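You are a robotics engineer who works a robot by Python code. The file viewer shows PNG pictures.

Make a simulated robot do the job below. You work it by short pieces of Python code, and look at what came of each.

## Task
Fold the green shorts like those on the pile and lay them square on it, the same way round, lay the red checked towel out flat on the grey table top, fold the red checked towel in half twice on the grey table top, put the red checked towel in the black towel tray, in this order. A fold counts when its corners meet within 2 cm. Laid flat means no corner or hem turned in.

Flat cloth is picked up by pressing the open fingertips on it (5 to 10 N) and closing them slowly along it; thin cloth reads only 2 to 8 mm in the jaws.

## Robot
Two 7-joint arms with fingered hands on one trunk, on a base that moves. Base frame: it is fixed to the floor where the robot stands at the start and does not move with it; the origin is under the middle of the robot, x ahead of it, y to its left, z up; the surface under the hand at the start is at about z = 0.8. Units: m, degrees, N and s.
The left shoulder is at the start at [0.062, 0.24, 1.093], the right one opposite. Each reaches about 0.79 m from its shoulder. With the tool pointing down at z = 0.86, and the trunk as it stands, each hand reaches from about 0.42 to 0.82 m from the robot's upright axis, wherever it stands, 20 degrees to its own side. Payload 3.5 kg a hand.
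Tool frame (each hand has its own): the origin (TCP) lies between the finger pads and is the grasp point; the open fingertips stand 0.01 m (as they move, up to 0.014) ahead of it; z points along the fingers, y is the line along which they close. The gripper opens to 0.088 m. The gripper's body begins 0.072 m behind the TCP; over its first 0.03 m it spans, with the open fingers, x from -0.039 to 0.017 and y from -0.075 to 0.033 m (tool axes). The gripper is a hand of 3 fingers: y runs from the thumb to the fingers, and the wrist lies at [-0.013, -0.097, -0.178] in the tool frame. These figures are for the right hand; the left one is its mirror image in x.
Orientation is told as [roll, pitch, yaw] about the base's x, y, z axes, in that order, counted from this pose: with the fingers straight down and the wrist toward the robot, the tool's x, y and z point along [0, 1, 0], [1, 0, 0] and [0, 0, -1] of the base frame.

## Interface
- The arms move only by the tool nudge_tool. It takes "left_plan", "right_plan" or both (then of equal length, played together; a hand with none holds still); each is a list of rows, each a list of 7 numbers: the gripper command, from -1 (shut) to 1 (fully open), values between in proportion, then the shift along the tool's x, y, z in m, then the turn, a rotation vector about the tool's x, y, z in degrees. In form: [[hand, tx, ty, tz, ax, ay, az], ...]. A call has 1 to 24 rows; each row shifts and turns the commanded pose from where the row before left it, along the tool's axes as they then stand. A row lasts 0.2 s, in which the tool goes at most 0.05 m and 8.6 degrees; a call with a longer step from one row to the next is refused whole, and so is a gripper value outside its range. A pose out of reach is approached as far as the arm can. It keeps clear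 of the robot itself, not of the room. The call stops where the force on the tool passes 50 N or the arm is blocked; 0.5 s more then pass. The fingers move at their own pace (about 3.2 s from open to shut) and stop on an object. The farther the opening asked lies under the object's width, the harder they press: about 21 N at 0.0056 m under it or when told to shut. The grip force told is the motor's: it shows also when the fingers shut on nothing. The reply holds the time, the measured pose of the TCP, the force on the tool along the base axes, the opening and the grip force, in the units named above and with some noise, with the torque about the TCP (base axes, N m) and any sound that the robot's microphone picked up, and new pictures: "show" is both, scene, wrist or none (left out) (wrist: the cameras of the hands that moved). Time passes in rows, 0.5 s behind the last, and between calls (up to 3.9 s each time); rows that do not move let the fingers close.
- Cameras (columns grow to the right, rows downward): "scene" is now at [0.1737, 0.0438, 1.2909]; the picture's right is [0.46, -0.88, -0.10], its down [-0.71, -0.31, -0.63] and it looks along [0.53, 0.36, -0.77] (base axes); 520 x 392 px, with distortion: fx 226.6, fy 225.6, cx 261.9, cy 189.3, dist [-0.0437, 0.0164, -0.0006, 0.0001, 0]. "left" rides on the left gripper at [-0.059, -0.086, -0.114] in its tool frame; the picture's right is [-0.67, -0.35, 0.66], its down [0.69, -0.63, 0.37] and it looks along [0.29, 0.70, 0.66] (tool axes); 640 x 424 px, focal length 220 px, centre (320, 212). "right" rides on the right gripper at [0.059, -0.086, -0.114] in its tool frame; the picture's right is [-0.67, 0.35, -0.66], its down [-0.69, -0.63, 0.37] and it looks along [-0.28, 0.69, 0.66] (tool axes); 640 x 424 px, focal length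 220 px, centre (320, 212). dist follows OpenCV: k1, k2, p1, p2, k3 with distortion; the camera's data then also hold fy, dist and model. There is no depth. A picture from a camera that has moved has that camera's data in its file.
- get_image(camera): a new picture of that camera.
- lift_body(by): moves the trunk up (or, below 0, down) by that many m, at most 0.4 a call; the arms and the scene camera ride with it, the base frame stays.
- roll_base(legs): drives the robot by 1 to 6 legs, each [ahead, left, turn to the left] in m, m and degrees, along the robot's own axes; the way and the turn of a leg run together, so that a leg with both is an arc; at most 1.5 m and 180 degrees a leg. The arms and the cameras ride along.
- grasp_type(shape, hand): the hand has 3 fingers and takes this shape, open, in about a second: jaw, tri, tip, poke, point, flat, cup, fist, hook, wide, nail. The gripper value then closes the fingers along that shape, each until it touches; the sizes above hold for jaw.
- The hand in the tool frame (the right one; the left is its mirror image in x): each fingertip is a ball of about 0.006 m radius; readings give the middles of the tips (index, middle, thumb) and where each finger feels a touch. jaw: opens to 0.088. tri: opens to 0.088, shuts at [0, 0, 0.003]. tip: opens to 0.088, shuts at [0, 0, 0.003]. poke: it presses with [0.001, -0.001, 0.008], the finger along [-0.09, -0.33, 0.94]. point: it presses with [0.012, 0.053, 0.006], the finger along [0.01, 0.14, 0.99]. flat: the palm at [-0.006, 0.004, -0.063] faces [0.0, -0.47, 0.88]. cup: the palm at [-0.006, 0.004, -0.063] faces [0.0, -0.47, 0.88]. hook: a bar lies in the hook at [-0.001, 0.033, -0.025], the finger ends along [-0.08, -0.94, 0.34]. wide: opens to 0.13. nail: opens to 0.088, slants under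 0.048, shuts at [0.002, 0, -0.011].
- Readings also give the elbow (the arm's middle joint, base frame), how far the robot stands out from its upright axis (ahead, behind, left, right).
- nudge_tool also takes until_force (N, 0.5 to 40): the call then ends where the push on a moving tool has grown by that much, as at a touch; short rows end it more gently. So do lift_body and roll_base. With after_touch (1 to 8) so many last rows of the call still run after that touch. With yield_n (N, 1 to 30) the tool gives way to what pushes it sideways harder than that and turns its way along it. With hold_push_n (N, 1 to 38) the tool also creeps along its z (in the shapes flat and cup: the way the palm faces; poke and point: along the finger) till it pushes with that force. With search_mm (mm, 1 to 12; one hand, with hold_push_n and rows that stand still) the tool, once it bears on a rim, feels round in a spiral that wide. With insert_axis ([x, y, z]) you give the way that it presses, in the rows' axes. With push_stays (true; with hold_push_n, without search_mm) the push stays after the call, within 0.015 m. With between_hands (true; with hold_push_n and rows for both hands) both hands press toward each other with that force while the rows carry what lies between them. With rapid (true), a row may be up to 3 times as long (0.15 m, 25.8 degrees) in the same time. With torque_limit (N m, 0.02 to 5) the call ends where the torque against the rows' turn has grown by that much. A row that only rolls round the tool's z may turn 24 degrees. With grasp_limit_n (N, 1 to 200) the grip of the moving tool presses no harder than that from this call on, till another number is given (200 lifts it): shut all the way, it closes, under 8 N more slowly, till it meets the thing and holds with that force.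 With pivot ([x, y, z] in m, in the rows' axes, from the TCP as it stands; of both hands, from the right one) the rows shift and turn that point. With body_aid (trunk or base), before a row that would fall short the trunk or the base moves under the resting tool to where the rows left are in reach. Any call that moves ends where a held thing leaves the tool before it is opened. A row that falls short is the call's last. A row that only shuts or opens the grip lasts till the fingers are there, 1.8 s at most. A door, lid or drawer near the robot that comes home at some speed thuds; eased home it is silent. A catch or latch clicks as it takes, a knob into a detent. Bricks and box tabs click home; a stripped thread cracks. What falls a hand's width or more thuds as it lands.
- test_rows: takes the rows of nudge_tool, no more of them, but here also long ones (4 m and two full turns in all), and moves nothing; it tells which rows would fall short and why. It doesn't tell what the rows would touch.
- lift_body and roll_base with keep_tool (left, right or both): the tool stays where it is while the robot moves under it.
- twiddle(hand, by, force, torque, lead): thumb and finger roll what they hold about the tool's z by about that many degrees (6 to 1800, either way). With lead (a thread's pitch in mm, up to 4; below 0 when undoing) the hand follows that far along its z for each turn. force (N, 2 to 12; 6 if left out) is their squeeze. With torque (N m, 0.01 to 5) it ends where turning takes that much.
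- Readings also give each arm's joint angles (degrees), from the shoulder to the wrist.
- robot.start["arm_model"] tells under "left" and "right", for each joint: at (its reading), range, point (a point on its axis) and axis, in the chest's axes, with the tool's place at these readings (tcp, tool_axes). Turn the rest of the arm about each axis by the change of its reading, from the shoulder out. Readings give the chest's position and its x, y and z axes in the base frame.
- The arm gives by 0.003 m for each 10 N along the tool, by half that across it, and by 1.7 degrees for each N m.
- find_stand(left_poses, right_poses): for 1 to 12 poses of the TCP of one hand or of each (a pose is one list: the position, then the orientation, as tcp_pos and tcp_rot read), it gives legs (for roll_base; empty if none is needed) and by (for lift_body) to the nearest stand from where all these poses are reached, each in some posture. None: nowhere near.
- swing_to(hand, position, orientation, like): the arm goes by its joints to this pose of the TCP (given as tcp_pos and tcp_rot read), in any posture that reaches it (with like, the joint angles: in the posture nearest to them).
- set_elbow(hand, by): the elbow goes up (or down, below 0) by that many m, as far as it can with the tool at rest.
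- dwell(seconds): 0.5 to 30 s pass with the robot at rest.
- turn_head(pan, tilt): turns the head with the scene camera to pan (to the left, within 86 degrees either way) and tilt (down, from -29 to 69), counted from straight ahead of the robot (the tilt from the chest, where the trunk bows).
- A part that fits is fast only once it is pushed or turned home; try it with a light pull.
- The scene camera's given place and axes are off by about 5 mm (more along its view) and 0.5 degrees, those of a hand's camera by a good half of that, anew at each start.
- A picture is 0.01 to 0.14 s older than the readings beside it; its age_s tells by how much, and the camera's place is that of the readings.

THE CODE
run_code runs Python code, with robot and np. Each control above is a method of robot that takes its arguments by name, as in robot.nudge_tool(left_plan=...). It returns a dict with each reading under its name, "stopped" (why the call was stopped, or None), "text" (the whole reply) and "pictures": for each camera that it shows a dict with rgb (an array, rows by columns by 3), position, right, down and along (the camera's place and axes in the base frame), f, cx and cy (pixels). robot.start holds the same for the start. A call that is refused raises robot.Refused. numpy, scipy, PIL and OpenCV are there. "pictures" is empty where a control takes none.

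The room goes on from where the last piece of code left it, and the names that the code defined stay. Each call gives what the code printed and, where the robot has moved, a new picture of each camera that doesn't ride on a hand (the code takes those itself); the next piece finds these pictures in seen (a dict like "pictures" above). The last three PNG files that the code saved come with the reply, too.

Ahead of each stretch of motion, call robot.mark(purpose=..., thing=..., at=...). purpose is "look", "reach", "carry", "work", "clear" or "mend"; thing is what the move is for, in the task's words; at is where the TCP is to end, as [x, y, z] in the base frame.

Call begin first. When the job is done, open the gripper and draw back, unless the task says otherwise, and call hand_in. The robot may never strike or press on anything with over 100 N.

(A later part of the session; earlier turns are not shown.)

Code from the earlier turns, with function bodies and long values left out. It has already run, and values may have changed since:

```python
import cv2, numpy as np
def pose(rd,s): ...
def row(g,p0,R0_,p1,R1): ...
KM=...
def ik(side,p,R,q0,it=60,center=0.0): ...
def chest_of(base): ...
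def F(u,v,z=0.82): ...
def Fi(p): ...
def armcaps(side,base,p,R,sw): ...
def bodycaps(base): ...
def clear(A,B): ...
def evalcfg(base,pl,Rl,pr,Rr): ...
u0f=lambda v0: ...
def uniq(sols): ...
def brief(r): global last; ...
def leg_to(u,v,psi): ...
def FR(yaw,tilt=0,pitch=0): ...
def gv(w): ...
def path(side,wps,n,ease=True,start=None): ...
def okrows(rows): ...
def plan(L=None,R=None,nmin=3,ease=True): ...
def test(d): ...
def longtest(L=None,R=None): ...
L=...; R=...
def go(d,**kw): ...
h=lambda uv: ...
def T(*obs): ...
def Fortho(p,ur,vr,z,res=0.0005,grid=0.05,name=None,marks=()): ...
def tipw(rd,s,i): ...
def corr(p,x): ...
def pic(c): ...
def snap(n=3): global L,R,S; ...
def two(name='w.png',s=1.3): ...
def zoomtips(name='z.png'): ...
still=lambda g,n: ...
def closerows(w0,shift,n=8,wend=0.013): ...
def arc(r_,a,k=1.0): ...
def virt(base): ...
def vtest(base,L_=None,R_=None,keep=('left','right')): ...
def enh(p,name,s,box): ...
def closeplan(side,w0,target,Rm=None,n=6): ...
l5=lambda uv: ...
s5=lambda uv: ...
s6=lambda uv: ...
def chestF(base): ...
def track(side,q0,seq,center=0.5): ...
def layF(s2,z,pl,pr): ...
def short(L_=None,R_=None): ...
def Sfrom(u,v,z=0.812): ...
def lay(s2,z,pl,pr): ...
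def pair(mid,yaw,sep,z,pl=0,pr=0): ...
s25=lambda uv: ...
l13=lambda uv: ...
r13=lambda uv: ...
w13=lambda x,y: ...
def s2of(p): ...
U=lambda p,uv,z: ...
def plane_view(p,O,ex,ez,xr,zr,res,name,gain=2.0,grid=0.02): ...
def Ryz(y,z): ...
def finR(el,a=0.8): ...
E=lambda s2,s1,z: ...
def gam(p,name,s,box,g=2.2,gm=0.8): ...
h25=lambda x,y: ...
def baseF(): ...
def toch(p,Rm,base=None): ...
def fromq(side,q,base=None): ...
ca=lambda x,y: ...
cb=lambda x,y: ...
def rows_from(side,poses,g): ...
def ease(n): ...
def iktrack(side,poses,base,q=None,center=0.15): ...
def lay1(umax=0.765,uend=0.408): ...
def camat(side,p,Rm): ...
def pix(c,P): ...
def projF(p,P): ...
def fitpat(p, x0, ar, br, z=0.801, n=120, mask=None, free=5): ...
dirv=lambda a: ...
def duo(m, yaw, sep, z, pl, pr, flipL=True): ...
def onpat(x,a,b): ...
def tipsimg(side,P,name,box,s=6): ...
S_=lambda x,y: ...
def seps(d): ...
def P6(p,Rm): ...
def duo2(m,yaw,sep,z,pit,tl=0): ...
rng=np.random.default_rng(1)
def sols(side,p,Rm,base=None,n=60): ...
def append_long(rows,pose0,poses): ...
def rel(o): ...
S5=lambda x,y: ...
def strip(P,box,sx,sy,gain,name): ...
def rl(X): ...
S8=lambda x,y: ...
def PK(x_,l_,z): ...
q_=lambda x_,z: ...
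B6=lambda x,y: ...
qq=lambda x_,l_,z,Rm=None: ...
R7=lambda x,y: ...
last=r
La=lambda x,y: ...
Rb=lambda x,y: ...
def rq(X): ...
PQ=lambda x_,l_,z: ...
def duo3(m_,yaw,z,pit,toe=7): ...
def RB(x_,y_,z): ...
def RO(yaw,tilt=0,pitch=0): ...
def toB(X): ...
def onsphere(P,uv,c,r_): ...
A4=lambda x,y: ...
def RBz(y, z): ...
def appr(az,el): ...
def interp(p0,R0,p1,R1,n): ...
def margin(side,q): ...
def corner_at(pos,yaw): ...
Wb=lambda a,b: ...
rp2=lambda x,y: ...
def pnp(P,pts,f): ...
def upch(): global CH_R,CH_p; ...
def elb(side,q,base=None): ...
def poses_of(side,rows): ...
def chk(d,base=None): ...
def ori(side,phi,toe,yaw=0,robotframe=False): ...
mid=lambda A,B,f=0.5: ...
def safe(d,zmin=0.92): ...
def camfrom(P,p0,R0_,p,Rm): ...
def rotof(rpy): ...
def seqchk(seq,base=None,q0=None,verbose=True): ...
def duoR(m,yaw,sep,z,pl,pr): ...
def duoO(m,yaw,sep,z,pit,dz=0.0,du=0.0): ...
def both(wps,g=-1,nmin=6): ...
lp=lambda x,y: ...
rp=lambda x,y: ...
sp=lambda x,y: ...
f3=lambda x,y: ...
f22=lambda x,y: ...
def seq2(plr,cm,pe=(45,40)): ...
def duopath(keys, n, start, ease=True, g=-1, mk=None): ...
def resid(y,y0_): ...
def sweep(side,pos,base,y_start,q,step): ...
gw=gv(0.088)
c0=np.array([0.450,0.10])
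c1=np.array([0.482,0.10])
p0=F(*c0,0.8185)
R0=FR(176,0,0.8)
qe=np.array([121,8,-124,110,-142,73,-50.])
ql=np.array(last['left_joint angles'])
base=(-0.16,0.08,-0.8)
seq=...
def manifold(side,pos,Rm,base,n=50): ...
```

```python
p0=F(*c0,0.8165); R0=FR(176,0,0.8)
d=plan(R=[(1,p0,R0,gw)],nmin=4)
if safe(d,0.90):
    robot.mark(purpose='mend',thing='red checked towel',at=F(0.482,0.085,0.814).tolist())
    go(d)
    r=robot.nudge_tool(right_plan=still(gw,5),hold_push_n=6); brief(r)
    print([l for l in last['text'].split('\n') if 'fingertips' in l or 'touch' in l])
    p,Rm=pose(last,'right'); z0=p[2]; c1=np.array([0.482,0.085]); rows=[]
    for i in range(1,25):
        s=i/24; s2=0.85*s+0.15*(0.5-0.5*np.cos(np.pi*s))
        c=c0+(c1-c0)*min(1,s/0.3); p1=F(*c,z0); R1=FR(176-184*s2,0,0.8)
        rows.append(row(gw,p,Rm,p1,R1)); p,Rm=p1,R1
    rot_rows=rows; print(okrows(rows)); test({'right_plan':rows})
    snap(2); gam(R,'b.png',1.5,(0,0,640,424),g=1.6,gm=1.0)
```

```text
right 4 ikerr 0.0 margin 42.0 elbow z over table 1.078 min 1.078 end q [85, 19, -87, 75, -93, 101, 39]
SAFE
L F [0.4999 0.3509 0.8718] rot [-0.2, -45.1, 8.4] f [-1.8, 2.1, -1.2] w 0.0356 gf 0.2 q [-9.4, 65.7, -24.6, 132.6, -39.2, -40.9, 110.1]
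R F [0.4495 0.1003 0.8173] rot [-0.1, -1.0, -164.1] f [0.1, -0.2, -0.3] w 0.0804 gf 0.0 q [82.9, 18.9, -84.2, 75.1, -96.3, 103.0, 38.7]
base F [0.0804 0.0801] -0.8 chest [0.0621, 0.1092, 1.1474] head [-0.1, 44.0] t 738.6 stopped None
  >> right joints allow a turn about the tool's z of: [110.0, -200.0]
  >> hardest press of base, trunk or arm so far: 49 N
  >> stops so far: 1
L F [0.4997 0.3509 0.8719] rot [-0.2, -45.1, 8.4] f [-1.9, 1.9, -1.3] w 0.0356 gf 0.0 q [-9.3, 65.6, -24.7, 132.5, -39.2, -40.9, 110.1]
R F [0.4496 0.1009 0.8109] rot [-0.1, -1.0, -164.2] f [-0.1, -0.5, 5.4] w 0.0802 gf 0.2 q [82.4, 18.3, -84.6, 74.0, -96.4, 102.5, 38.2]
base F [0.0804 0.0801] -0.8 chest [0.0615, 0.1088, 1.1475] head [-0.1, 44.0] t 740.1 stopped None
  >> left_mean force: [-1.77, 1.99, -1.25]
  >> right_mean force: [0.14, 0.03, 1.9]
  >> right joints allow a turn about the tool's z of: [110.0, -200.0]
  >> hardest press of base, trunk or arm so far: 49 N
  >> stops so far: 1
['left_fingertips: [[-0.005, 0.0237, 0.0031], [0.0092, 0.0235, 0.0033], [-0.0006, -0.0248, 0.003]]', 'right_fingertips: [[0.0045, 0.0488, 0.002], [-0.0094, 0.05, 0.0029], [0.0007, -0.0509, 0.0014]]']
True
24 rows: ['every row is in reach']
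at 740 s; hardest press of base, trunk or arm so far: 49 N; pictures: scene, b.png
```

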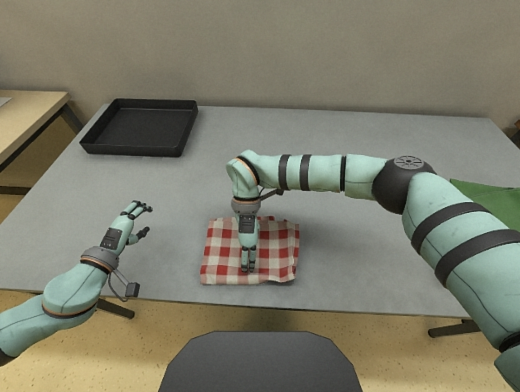

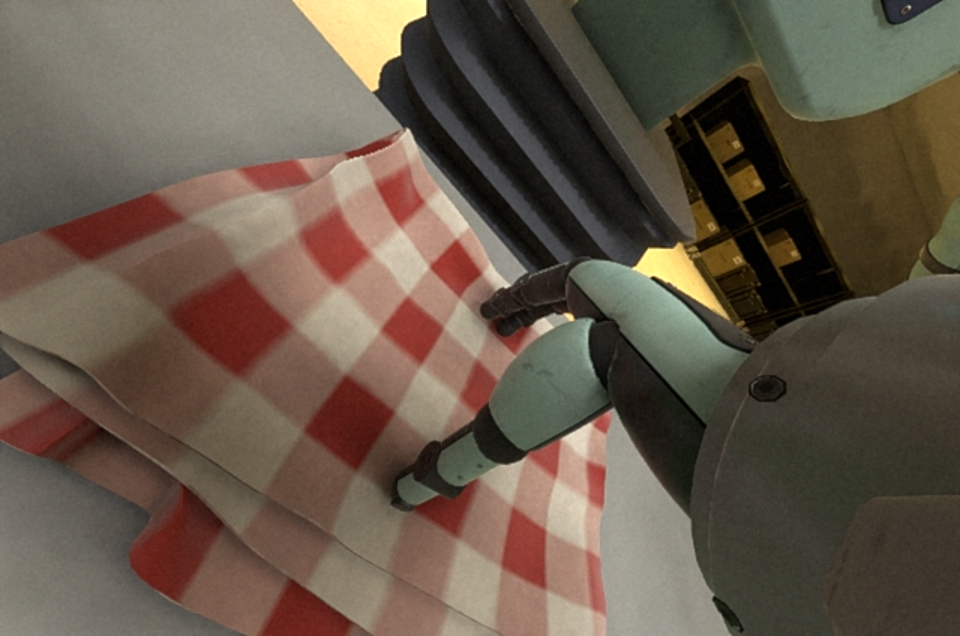

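```python
r=robot.nudge_tool(right_plan=rot_rows[:7],hold_push_n=6); brief(r); print(Fi(last['right_elbow']))
test({'right_plan':rot_rows[7:]})
snap(2); gam(R,'b.png',1.5,(0,0,640,424),g=1.6,gm=1.0)
Fortho(S,(0.28,0.68),(-0.10,0.30),0.805,res=0.0005,name='c.png',grid=0.02);
```

```text
L F [0.4994 0.3509 0.8722] rot [-0.2, -45.2, 8.4] f [-1.5, 2.6, -0.4] w 0.0356 gf 0.0 q [-9.3, 65.7, -24.6, 132.5, -39.2, -40.8, 110.2]
R F [0.4803 0.0855 0.8108] rot [0.0, -1.1, 145.5] f [-2.9, -0.4, 7.6] w 0.0752 gf 0.1 q [67.9, 32.1, -69.7, 88.0, -99.9, 77.8, 90.0]
base F [0.0804 0.0801] -0.8 chest [0.061, 0.1082, 1.1475] head [-0.1, 44.0] t 744.1 stopped None
  >> right joints allow a turn about the tool's z of: [60.0, -250.0]
  >> hardest press of base, trunk or arm so far: 49 N
  >> stops so far: 1
[ 0.4139 -0.2402  1.031 ]
17 rows: ['every row is in reach']
at 744 s; hardest press of base, trunk or arm so far: 49 N; pictures: scene, b.png, c.png
```

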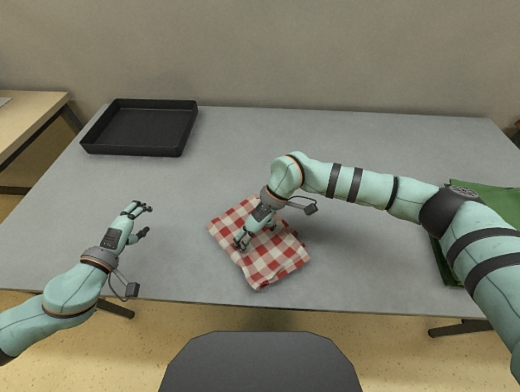

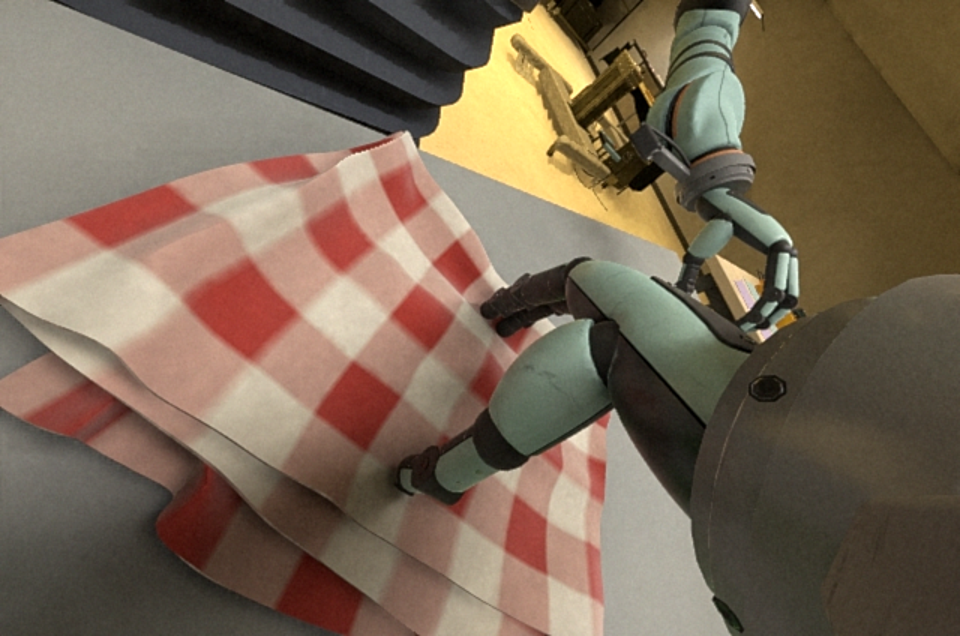

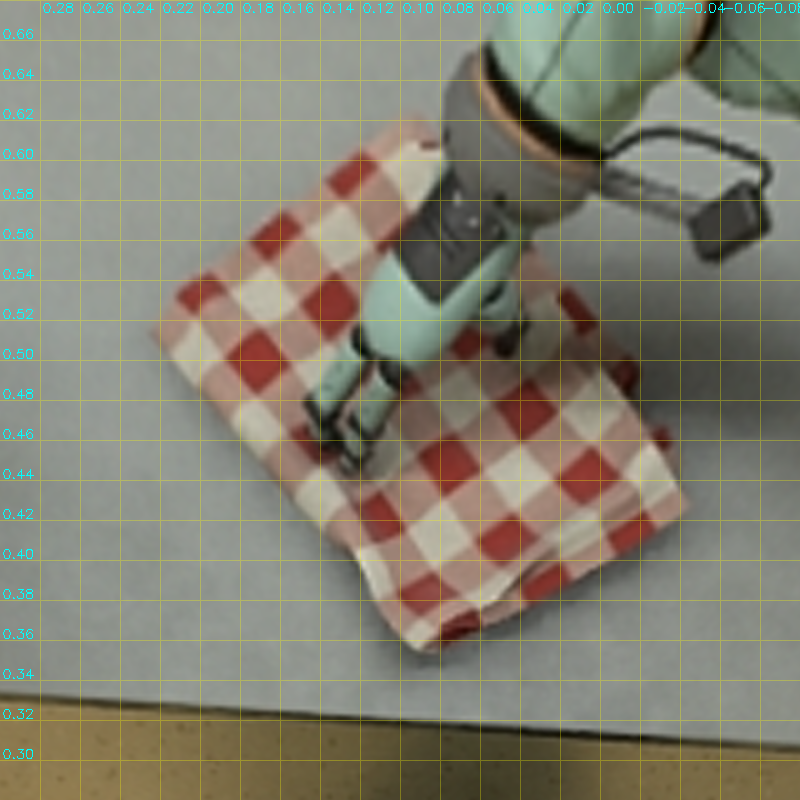

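```python
r=robot.set_elbow(hand='right',by=0.185); brief(r); print(Fi(last['right_elbow']))
t=robot.test_rows(right_plan=rot_rows[7:]); print(t['text'][:300])
```

```text
L F [0.4995 0.3513 0.8719] rot [-0.2, -45.2, 8.4] f [-2.3, 2.8, 0.0] w 0.0356 gf 0.1 q [-9.3, 65.6, -24.7, 132.4, -39.3, -40.8, 110.1]
R F [0.4806 0.086  0.8108] rot [0.0, -1.1, 144.8] f [0.7, -2.7, 7.0] w 0.0752 gf 0.0 q [110.0, 24.0, -130.7, 87.8, -6.2, 40.1, 52.9]
base F [0.0804 0.0801] -0.8 chest [0.0608, 0.109, 1.148] head [-0.1, 44.0] t 748.0 stopped None
  >> hardest press of base, trunk or arm so far: 49 N
  >> stops so far: 1
[ 0.4505 -0.145   1.211 ]
every row is in reach
right fingertips at the last pose, as now bent (base frame): [[0.471, 0.259, 0.806], [0.475, 0.245, 0.805], [0.378, 0.235, 0.806]]
at 748 s; hardest press of base, trunk or arm so far: 49 N; pictures: scene
```

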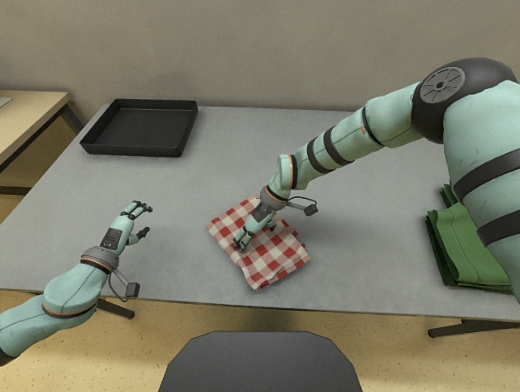

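```python
r=robot.nudge_tool(right_plan=rot_rows[7:],hold_push_n=6); brief(r); print(Fi(last['right_elbow']))
snap(5); gam(R,'b.png',1.5,(0,0,640,424),g=1.6,gm=1.0); gam(L,'a.png',1.5,(0,0,640,424),g=1.6,gm=1.0)
Fortho(S,(0.28,0.68),(-0.10,0.30),0.805,res=0.0005,name='c.png',grid=0.02);
```

```text
L F [0.4995 0.351  0.872 ] rot [-0.2, -45.1, 8.4] f [-2.1, 3.3, 0.0] w 0.0356 gf 0.1 q [-9.3, 65.6, -24.8, 132.4, -39.2, -40.9, 110.1]
R F [0.4824 0.0853 0.8108] rot [-0.3, -1.1, 12.4] f [-0.7, 0.4, 6.9] w 0.0748 gf 0.1 q [91.3, 22.9, -102.5, 112.8, 72.9, -105.0, 161.3]
base F [0.0804 0.0801] -0.8 chest [0.0607, 0.1089, 1.148] head [-0.1, 44.0] t 753.9 stopped None
  >> right joints allow a turn about the tool's z of: [10.0, -200.0]
  >> hardest press of base, trunk or arm so far: 49 N
  >> stops so far: 1
[ 0.4511 -0.1612  1.119 ]
at 754 s; hardest press of base, trunk or arm so far: 49 N; pictures: scene, b.png, a.png, c.png
```

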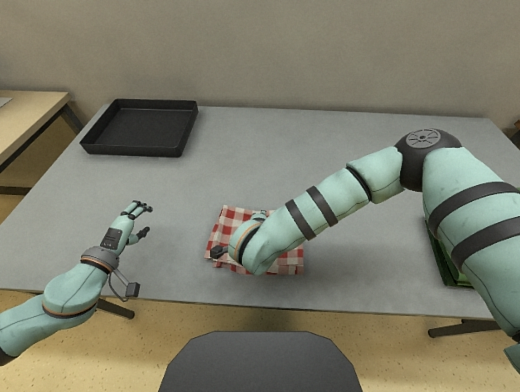

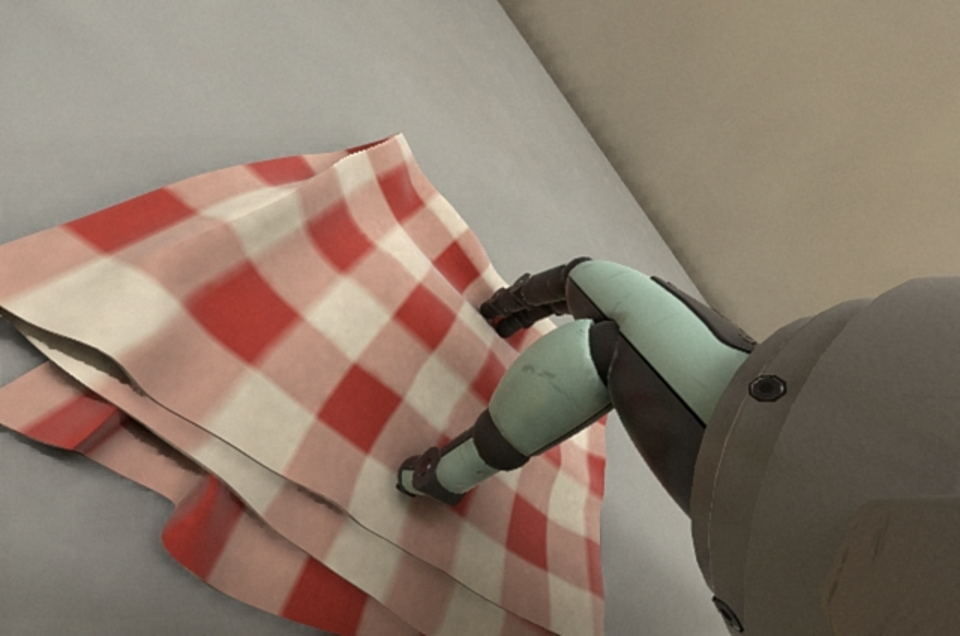

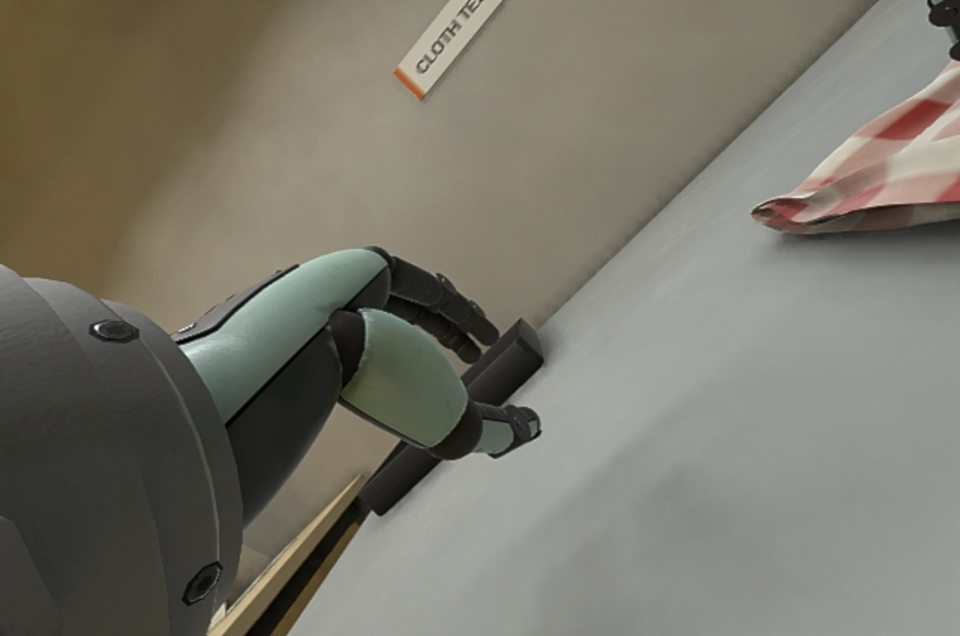

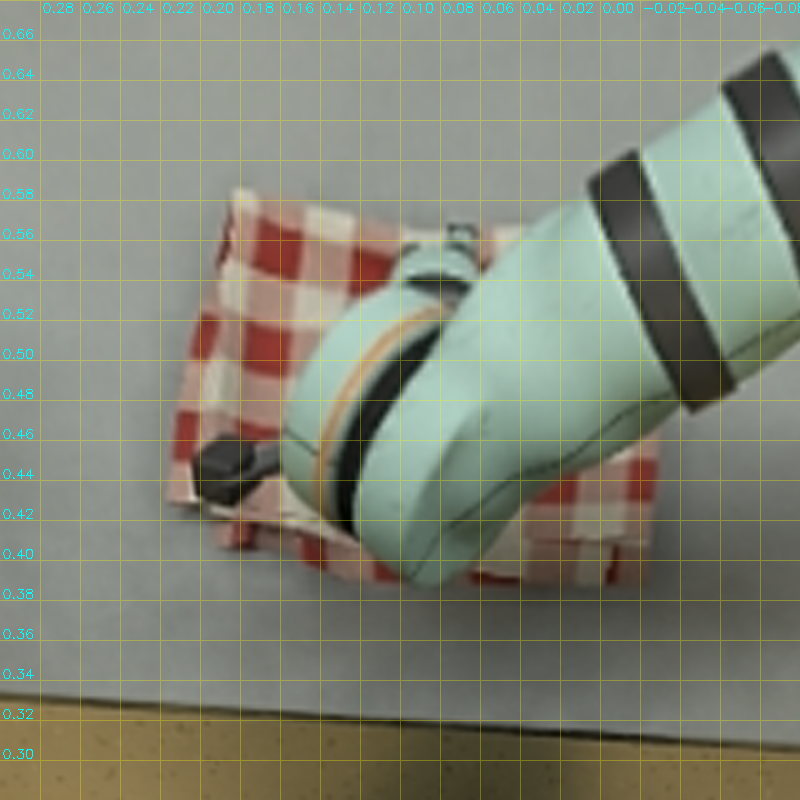

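```python
robot.mark(purpose='mend',thing='red checked towel',at=F(0.385,0.085,0.811).tolist())
r=robot.roll_base(legs=[[-0.098,0,0]]); brief(r); upch()
snap(3); gam(R,'b.png',1.5,(0,0,640,424),g=1.6,gm=1.0)
Fortho(S,(0.22,0.62),(-0.10,0.30),0.805,res=0.0005,name='c.png',grid=0.02);
```

```text
L F [0.3995 0.3526 0.8718] rot [-0.2, -45.1, 8.5] f [-0.6, 1.4, -0.8] w 0.0356 gf 0.1 q [-9.2, 65.6, -24.8, 132.4, -39.2, -40.8, 110.1]
R F [0.3824 0.0862 0.811 ] rot [-0.3, -1.2, 12.1] f [-2.2, -1.6, 8.3] w 0.0752 gf 0.0 q [91.3, 22.9, -102.6, 112.8, 73.1, -105.3, 161.7]
base F [-0.0185  0.0796] -1.1 chest [-0.0336, 0.0758, 1.148] head [-0.1, 44.0] t 756.0 stopped None
  >> hardest press of base, trunk or arm so far: 49 N
  >> stops so far: 1
at 756 s; hardest press of base, trunk or arm so far: 49 N; pictures: scene, b.png, c.png
```

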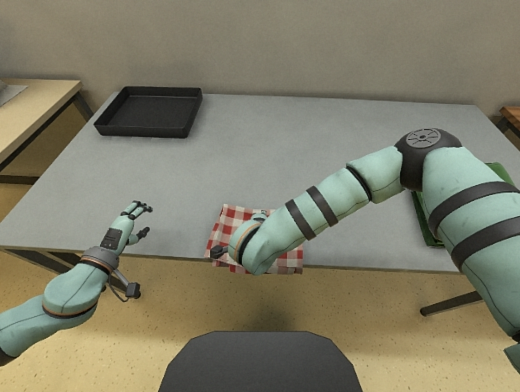

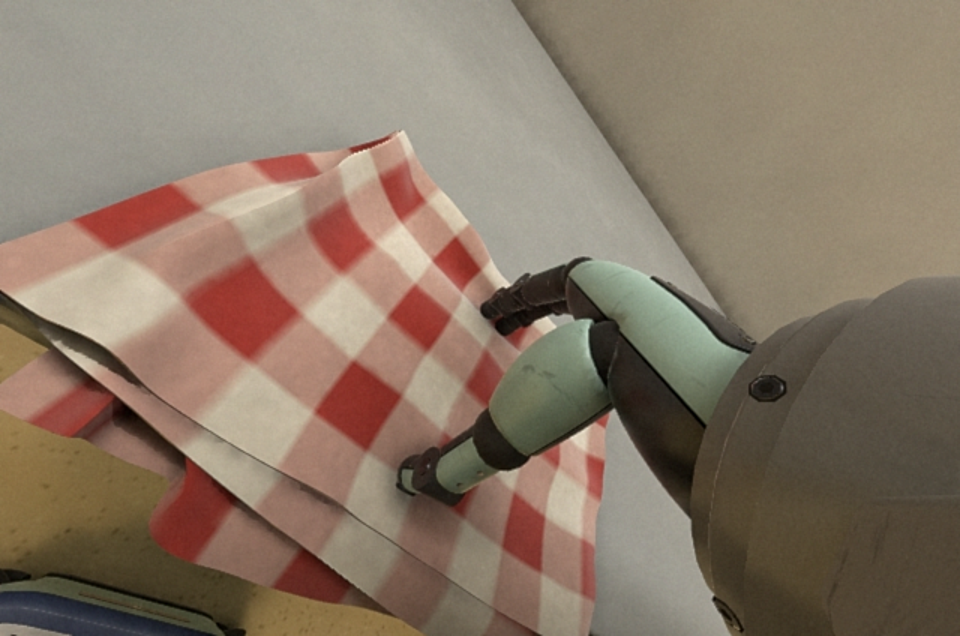

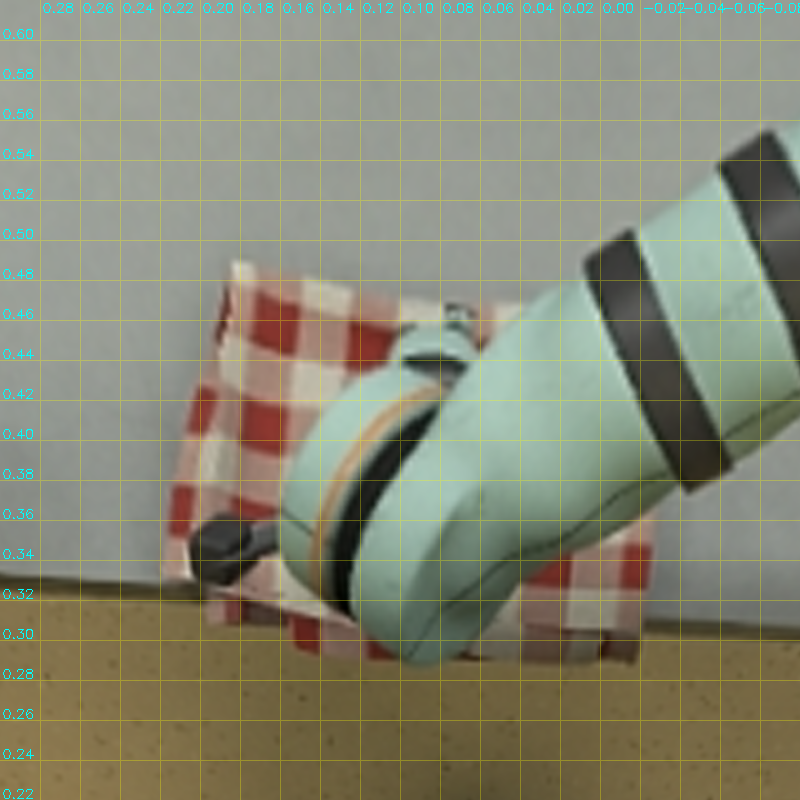

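```python
pr,Rr=pose(last,'right')
d=plan(R=[(0.4,pr+[0,0,0.025],Rr,gw),(1,F(0.41,0.03,0.88),FR(0,0,15),gw)],nmin=5)
if safe(d,0.90):
    go(d)
    r=robot.roll_base(legs=[[-0.18,0,0]]); brief(r); upch()
    snap(5); gam(R,'b.png',1.5,(0,0,640,424),g=1.6,gm=1.0)
    Fortho(S,(0.22,0.62),(-0.10,0.30),0.805,res=0.0005,name='c.png',grid=0.02);
```

```text
right 5 ikerr 0.0001 margin 11.0 elbow z over table 1.107 min 1.107 end q [83, 39, -93, 128, 59, -117, 152]
SAFE
L F [0.3997 0.3526 0.8716] rot [-0.2, -45.1, 8.5] f [-0.2, 0.5, 1.5] w 0.0356 gf 0.1 q [-9.5, 65.7, -24.6, 132.6, -39.3, -40.9, 110.2]
R F [0.4103 0.0298 0.8803] rot [0.2, -15.1, 20.0] f [-1.6, -1.7, -1.9] w 0.0796 gf 0.0 q [95.7, 37.7, -104.7, 129.3, 61.0, -110.8, 161.1]
base F [-0.0184  0.0796] -1.1 chest [-0.0321, 0.0761, 1.1472] head [-0.1, 44.0] t 759.8 stopped None
  >> right joints allow a turn about the tool's z of: [10.0, -220.0]
  >> hardest press of base, trunk or arm so far: 49 N
  >> stops so far: 1
L F [0.2147 0.3544 0.8726] rot [-0.2, -45.2, 8.4] f [-0.1, 3.0, 1.5] w 0.0356 gf 0.0 q [-9.5, 65.7, -24.6, 132.7, -39.3, -40.9, 110.2]
R F [0.2254 0.0319 0.8808] rot [0.1, -15.2, 19.9] f [0.0, -0.6, -1.1] w 0.0796 gf 0.0 q [95.6, 37.6, -104.7, 129.2, 61.1, -110.9, 161.2]
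base F [-0.2011  0.0856] -0.6 chest [-0.2069, 0.0148, 1.1473] head [-0.1, 44.0] t 761.8 stopped None
  >> hardest press of base, trunk or arm so far: 49 N
  >> stops so far: 1
at 762 s; hardest press of base, trunk or arm so far: 49 N; pictures: scene, b.png, c.png
```

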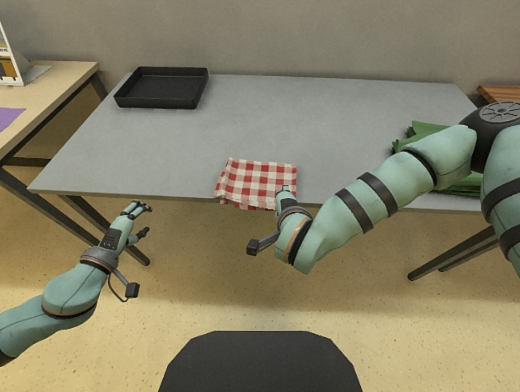

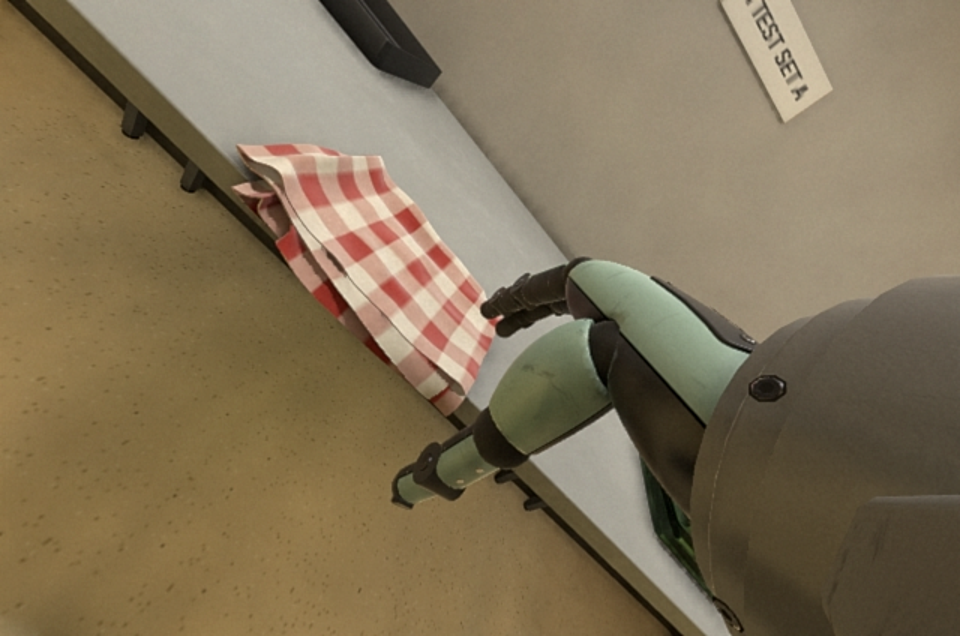

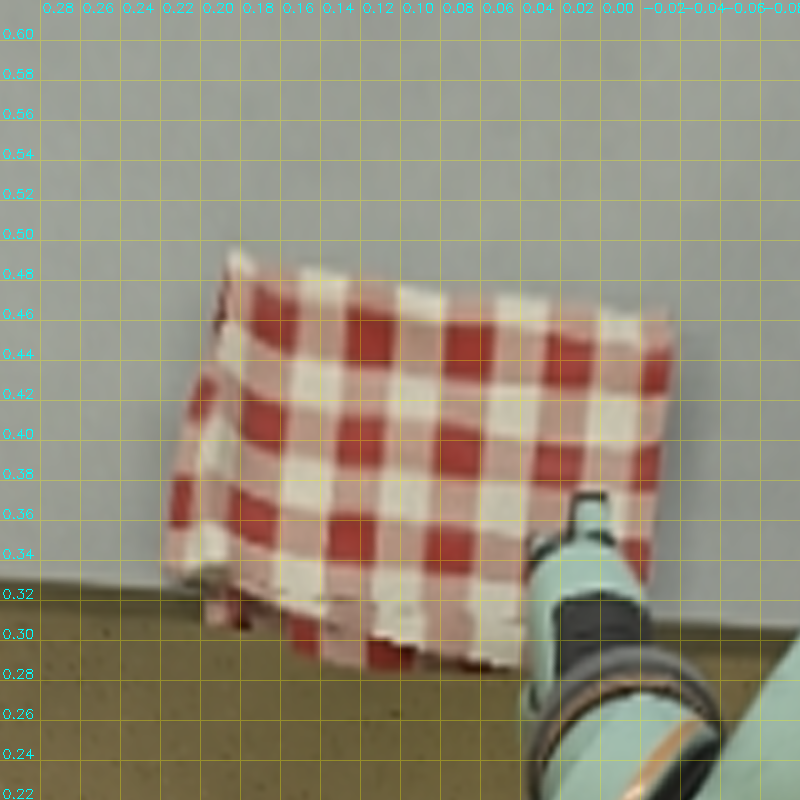

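```python
def camview(side,p,Rm,X):
    sg=1 if side=='right' else -1
    c=p+Rm@np.array([sg*0.059,-0.086,-0.114]); rt=Rm@np.array([-0.67,sg*0.35,-sg*0.66]); dn=Rm@np.array([-sg*0.69,-0.63,0.37]); al=Rm@np.array([-sg*0.28,0.69,0.66])
    v=F(*X)-c; return Fi(c).round(3),(round(320+220*(v@rt)/(v@al)),round(212+220*(v@dn)/(v@al)))
for pos,y_,pt in [((0.245,-0.075,0.80),70,65),((0.24,-0.07,0.81),60,70),((0.24,-0.06,0.82),60,65),((0.245,-0.06,0.76),60,55),((0.25,-0.05,0.83),75,70)]:
    P_=(F(*pos),FR(y_,0,pt)); print(pos,y_,pt,camview('right',*P_,(0.295,-0.02,0.775)),camview('right',*P_,(0.295,0.02,0.765))[1],short(None,[P_]))
    tr=iktrack('right',interp(*pose(last,'right'),*P_,12),baseF(),center=0.05); print('    ',tr[-1],elb('right',tr[-1][0]).round(2))
for y_ in (-90,-70,-50):
    P_=[(F(0.36,0.2,0.89),FR(y_*0.6,0,20)),(F(0.40,0.075,0.815),FR(y_,0,0.8)),(F(0.35,0.075,0.815),FR(y_,0,0.8))]; print(y_,short(P_,None))
    q=None; pv=pose(last,'left')
    for W in P_:
        tr=iktrack('left',interp(*pv,*W,8),baseF(),q=q,center=0.05); q=tr[-1][0]; pv=W; print('    ',tr[-1],elb('left',q).round(2))
```

```text
(0.245, -0.075, 0.8) 70 65 (array([ 0.142, -0.186,  0.77 ]), (286, 286)) (260, 278) ['every row is in reach']
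     (array([  67.,   53., -121.,   79.,  -91.,  -93.,  171.]), np.float64(0.2434), np.float64(0.504)) [ 0.08 -0.34  1.06]
(0.24, -0.07, 0.81) 60 70 (array([ 0.121, -0.159,  0.768]), (271, 297)) (240, 288) ['every row is in reach']
     (array([  57.,   56., -108.,   85.,  -91.,  -88.,  171.]), np.float64(0.1867), np.float64(0.482)) [ 0.05 -0.36  1.03]
(0.24, -0.06, 0.82) 60 65 (array([ 0.119, -0.151,  0.79 ]), (274, 306)) (243, 293) ['every row is in reach']
     (array([  61.,   59., -110.,   92.,  -91.,  -80.,  171.]), np.float64(0.155), np.float64(0.459)) [ 0.06 -0.37  1.05]
(0.245, -0.06, 0.76) 60 55 (array([ 0.123, -0.154,  0.755]), (320, 243)) (291, 232) ['every row is in reach']
     (array([  62.,   54., -114.,   85.,  -91.,  -73.,  171.]), np.float64(0.1457), np.float64(0.481)) [ 0.07 -0.35  1.04]
(0.25, -0.05, 0.83) 75 70 (array([ 0.158, -0.167,  0.788]), (279, 337)) (249, 327) ['every row is in reach']
     (array([  70.,   52., -120.,   79.,  -91.,  -97.,  171.]), np.float64(0.2695), np.float64(0.507)) [ 0.09 -0.33  1.07]
-90 ['every row is in reach']
     (array([  91.,   63., -106.,   98.,   31.,    2.,   61.]), np.float64(0.0), np.float64(0.444)) [0.11 0.5  1.18]
     (array([  93.,   13., -124.,   29.,  -18.,   62.,   74.]), np.float64(0.0), np.float64(0.599)) [0.17 0.27 1.1 ]
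     (array([  93.,   28., -109.,   60.,  -38.,   43.,   95.]), np.float64(0.0), np.float64(0.552)) [0.17 0.34 1.13]
-70 ['every row is in reach']
     (array([ 73.,  64., -81., 104.,  43., -23.,  56.]), np.float64(0.0), np.float64(0.42)) [0.09 0.53 1.12]
     (array([ 105.,   15., -143.,   52.,   22.,   34.,   83.]), np.float64(0.0001), np.float64(0.567)) [0.17 0.27 1.17]
     (array([ 105.,   26., -129.,   73.,   -2.,   17.,  102.]), np.float64(0.0), np.float64(0.521)) [0.17 0.32 1.19]
-50 ['every row is in reach']
     (array([ 58.,  58., -61., 109.,  40., -46.,  66.]), np.float64(0.0), np.float64(0.401)) [0.07 0.52 1.06]
     (array([ 78.,  29., -78.,  65.,  87., -44.,  16.]), np.float64(0.0), np.float64(0.541)) [0.16 0.36 1.07]
     (array([ 73.,  34., -75.,  82.,  74., -49.,  33.]), np.float64(0.0), np.float64(0.496)) [0.15 0.4  1.06]
at 765 s; hardest press of base, trunk or arm so far: 49 N; pictures: scene
```

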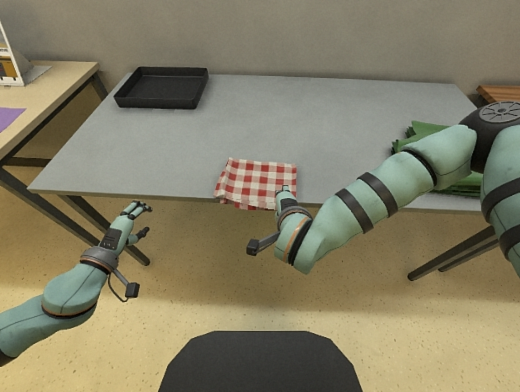

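```python
for pos,y_,pt in [((0.245,-0.06,0.80),60,65),((0.245,-0.05,0.80),45,60),((0.25,-0.03,0.80),30,65),((0.28,0.0,0.80),0,70)]:
    P_=(F(*pos),FR(y_,0,pt)); print(pos,y_,pt,camview('right',*P_,(0.295,-0.02,0.775)))
    for z,q in manifold('right',*P_,baseF(),24): print('    %.2f'%z,q.astype(int).tolist())
```

```text
(0.245, -0.06, 0.8) 60 65 (array([ 0.124, -0.151,  0.77 ]), (285, 285))
    0.85 [7, 15, -1, 83, -76, 72, 54]
    0.86 [8, 21, -8, 83, 151, -66, -91]
    0.91 [15, 41, -35, 83, -21, 54, 30]
    0.92 [18, 45, -42, 84, -163, -53, -127]
    0.96 [30, 53, -63, 84, 13, 58, 4]
    1.01 [46, 56, -90, 84, 32, 70, -13]
    1.05 [66, 51, -122, 84, -78, -91, -155]
    1.07 [76, 42, -143, 83, -55, -109, -149]
    1.07 [78, 40, -146, 83, 53, 112, -41]
(0.245, -0.05, 0.8) 45 60 (array([ 0.103, -0.108,  0.783]), (282, 275))
    0.87 [2, 27, -19, 97, 152, -33, -111]
    0.90 [9, 41, -35, 97, -163, -28, -148]
    0.92 [12, 45, -41, 97, 15, 30, 5]
    1.01 [44, 58, -90, 98, 60, 61, -37]
    1.04 [60, 55, -113, 98, 66, 78, -45]
    1.07 [74, 47, -135, 97, -49, -99, -171]
    1.07 [75, 46, -136, 97, 70, 100, -52]
(0.25, -0.03, 0.8) 30 65 (array([ 0.1  , -0.049,  0.77 ]), (283, 283))
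    0.84 [-5, 3, -7, 98, -61, 34, 46]
    0.84 [-5, 6, -10, 98, 142, -31, -121]
    0.86 [0, 22, -26, 98, 3, 24, 1]
    0.86 [0, 23, -26, 98, -163, -24, -167]
    0.86 [-3, -22, 16, 98, -102, 63, 52]
    0.88 [8, 35, -41, 99, -120, -33, 163]
    0.92 [19, 44, -59, 99, -93, -49, 155]
    0.95 [30, 48, -75, 99, 66, 63, -57]
    1.00 [54, 48, -107, 99, -52, -91, 167]
    1.04 [72, 37, -134, 99, -21, -120, -171]
(0.28, 0.0, 0.8) 0 70 (array([0.143, 0.059, 0.758]), (301, 298))
    0.84 [0, 0, -27, 87, 32, 43, -60]
    0.85 [10, 13, -43, 88, -93, -60, 133]
    0.85 [-4, -13, -14, 87, -162, -35, 163]
    0.86 [-5, -19, -8, 87, -17, 35, -21]
    0.90 [34, 27, -78, 88, -48, -99, 145]
    0.95 [55, 27, -105, 88, -9, -130, 171]
    0.96 [57, 26, -108, 88, 75, 134, -105]
    0.98 [63, 23, -117, 88, 13, -146, -171]
    1.00 [71, 18, -127, 88, 40, -163, -148]
at 765 s; hardest press of base, trunk or arm so far: 49 N; pictures: none, as the robot has not moved
```

```python
gl=gv(0.07); g=gv(0.04)
pr,Rr=pose(last,'right')
d=plan(L=[(0.55,F(0.34,0.19,0.895),FR(-30,0,22),gl),(0.85,F(0.405,0.085,0.852),FR(-45,0,4),gl),(1,F(0.412,0.072,0.8165),FR(-47,0,0.8),gl)],
       R=[(0.5,F(0.235,-0.07,0.84),FR(8,0,45),g),(1,F(0.245,-0.14,0.785),FR(27,0,64),g)],nmin=14)
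ok=safe(d,0.90)
```

```text
left 14 ikerr 0.0 margin 11.0 elbow z over table 9 min 1.012 end q [77, 26, -75, 61, 85, -46, 18]
right 14 ikerr 0.015 margin 1.0 elbow z over table 9 min 0.979 end q [24, 60, -71, 96, -86, -67, 171]
SAFE
at 767 s; hardest press of base, trunk or arm so far: 49 N; pictures: scene
```

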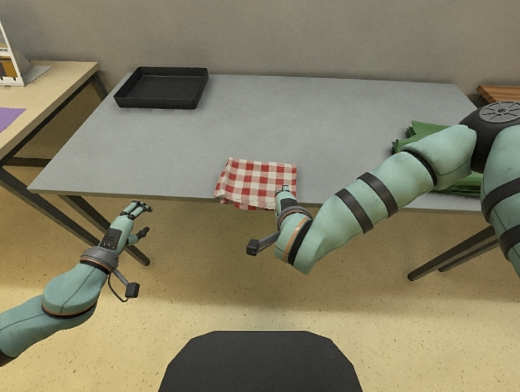

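```python
robot.mark(purpose='mend',thing='red checked towel',at=F(0.392,0.072,0.811).tolist())
go(d)
if not last['stopped']:
    r=robot.nudge_tool(left_plan=still(gl,5),hold_push_n=6); brief(r)
    snap(3); gam(R,'a.png',4,(120,130,380,330),g=2.0,gm=0.8)
    p,Rm=pose(last,'left'); z0=p[2]
    if last['left_ft_force'][2]>3:
        d=plan(L=[(1,F(0.392,0.072,z0),FR(-57,0,0.8),gl)],nmin=5)
        if safe(d,0.9):
            go(d,hold_push_n=6); snap(6)
            gam(R,'b.png',4,(120,130,380,330),g=2.0,gm=0.8); Fortho(S,(0.2,0.56),(-0.10,0.30),0.805,res=0.0005,name='c.png',grid=0.02)
```

```text
L F [0.4133 0.0715 0.8158] rot [-0.1, -0.8, -27.2] f [1.5, 3.1, -1.3] w 0.0702 gf 0.1 q [79.1, 27.7, -78.2, 63.3, 86.1, -43.7, 20.2]
R F [ 0.2461 -0.1382  0.7859] rot [0.7, -63.2, 45.8] f [1.6, -1.6, -1.9] w 0.0404 gf 0.0 q [27.2, 61.2, -75.5, 98.6, -81.1, -69.9, 172.0]
base F [-0.2008  0.0857] -0.6 chest [-0.203, 0.0137, 1.1468] head [-0.1, 44.0] t 770.8 stopped None
  >> left joints allow a turn about the tool's z of: [40.0, -100.0]
  >> right joints allow a turn about the tool's z of: [160.0, -180.0]
  >> hardest press of base, trunk or arm so far: 49 N
  >> stops so far: 1
L F [0.4136 0.0714 0.8116] rot [-0.1, -0.7, -27.1] f [1.7, 4.1, 6.1] w 0.07 gf 0.1 q [78.7, 27.0, -78.1, 62.2, 86.1, -43.4, 19.4]
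R F [ 0.2458 -0.138   0.786 ] rot [0.7, -63.2, 45.8] f [1.7, -1.5, -1.9] w 0.0404 gf 0.1 q [27.2, 61.1, -75.5, 98.5, -81.1, -69.9, 172.1]
base F [-0.2008  0.0857] -0.6 chest [-0.2038, 0.0134, 1.1469] head [-0.1, 44.0] t 772.0 stopped None
  >> left_mean force: [1.43, 4.01, 3.38]
  >> right_mean force: [1.66, -1.54, -1.92]
  >> left joints allow a turn about the tool's z of: [40.0, -100.0]
  >> hardest press of base, trunk or arm so far: 49 N
  >> stops so far: 1
left 5 ikerr 0.0 margin 49.0 elbow z over table 9 min 1.056 end q [75, 28, -72, 64, 92, -47, 4]
SAFE
L F [0.3928 0.0717 0.8114] rot [0.4, -0.6, -37.0] f [1.5, 3.1, 5.9] w 0.0696 gf 0.1 q [76.9, 29.1, -76.1, 65.9, 92.4, -44.8, 6.3]
R F [ 0.2458 -0.1381  0.7861] rot [0.7, -63.2, 45.8] f [1.6, -1.6, -1.9] w 0.0404 gf 0.0 q [27.2, 61.1, -75.5, 98.5, -81.1, -69.9, 172.1]
base F [-0.2008  0.0857] -0.6 chest [-0.2038, 0.0134, 1.1469] head [-0.1, 44.0] t 773.5 stopped None
  >> left joints allow a turn about the tool's z of: [40.0, -120.0]
  >> hardest press of base, trunk or arm so far: 49 N
  >> stops so far: 1
at 774 s; hardest press of base, trunk or arm so far: 49 N; pictures: scene, a.png, b.png, c.png
```

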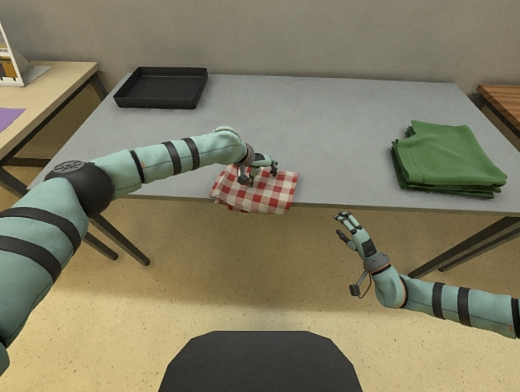

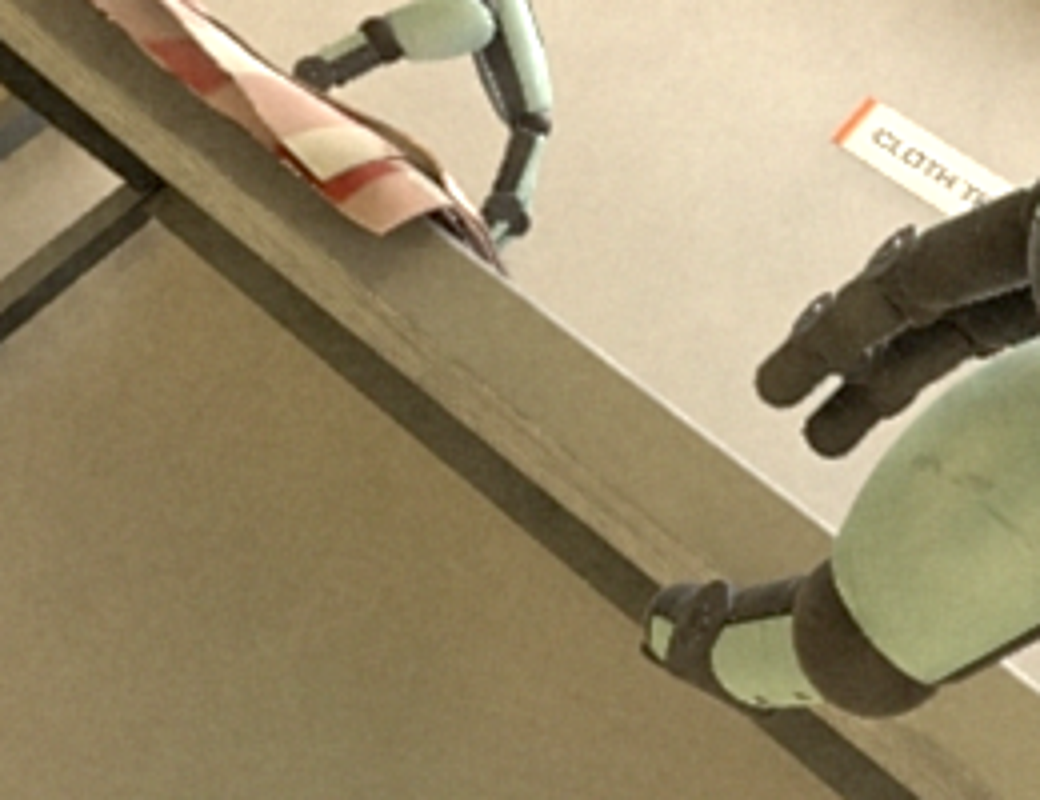

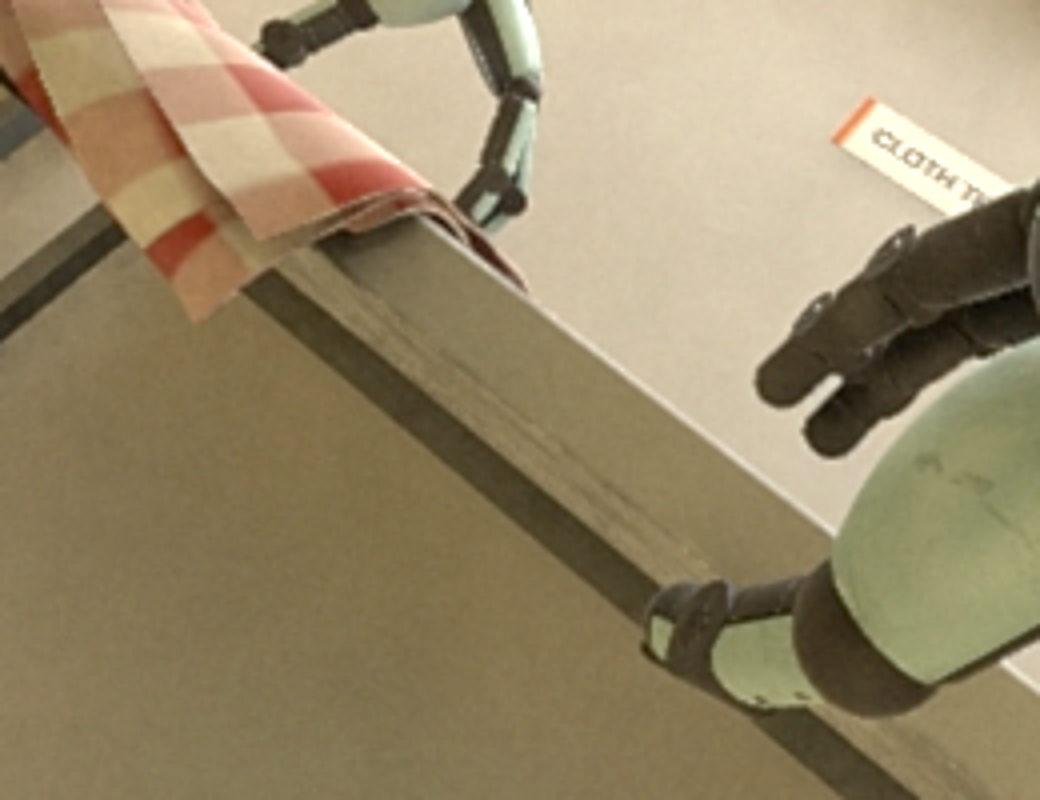

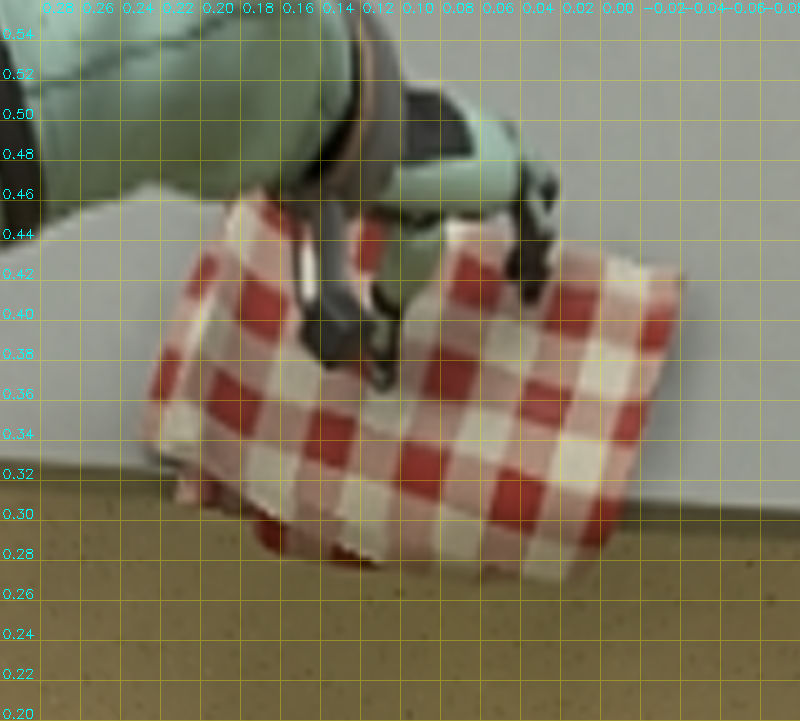

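```python
snap(10)
gam(R,'b.png',10,(140,150,260,230),g=2.0,gm=0.8)
print(Fi(R['position']))
for pos,y_,pt in [((0.245,-0.10,0.70),50,55),((0.25,-0.09,0.74),75,65),((0.26,-0.05,0.70),20,70),((0.26,-0.04,0.68),30,60),((0.255,-0.09,0.76),90,60)]:
    P_=(F(*pos),FR(y_,0,pt)); print(pos,y_,pt,camview('right',*P_,(0.295,0.015,0.765)),short(None,[P_]))
```

```text
[ 0.0886 -0.1495  0.7612]
(0.245, -0.1, 0.7) 50 55 (array([ 0.108, -0.171,  0.695]), (298, 170)) ['right hand : row 1 (row 1: joint 7 at its end (1 is at the shoulder); short by 0.09 m and 24.0 degrees']
(0.25, -0.09, 0.74) 75 65 (array([ 0.157, -0.21 ,  0.71 ]), (295, 237)) ['right hand : row 1 (row 1: joint 7 at its end (1 is at the shoulder); short by 0.066 m and 47.0 degrees']
(0.26, -0.05, 0.7) 20 70 (array([ 0.112, -0.041,  0.658]), (289, 166)) ['right hand : row 1 (row 1: joint 7 at its end (1 is at the shoulder); short by 0.03 m and 2.0 degrees']
(0.26, -0.04, 0.68) 30 60 (array([ 0.108, -0.06 ,  0.663]), (325, 158)) ['right hand : row 1 (row 1: joint 7 at its end (1 is at the shoulder); short by 0.042 m and 1.0 degrees']
(0.255, -0.09, 0.76) 90 60 (array([ 0.196, -0.232,  0.743]), (305, 257)) ['right hand : row 1 (row 1: joint 7 at its end (1 is at the shoulder); short by 0.055 m and 63.0 degrees']
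at 774 s; hardest press of base, trunk or arm so far: 49 N; pictures: scene, b.png
```

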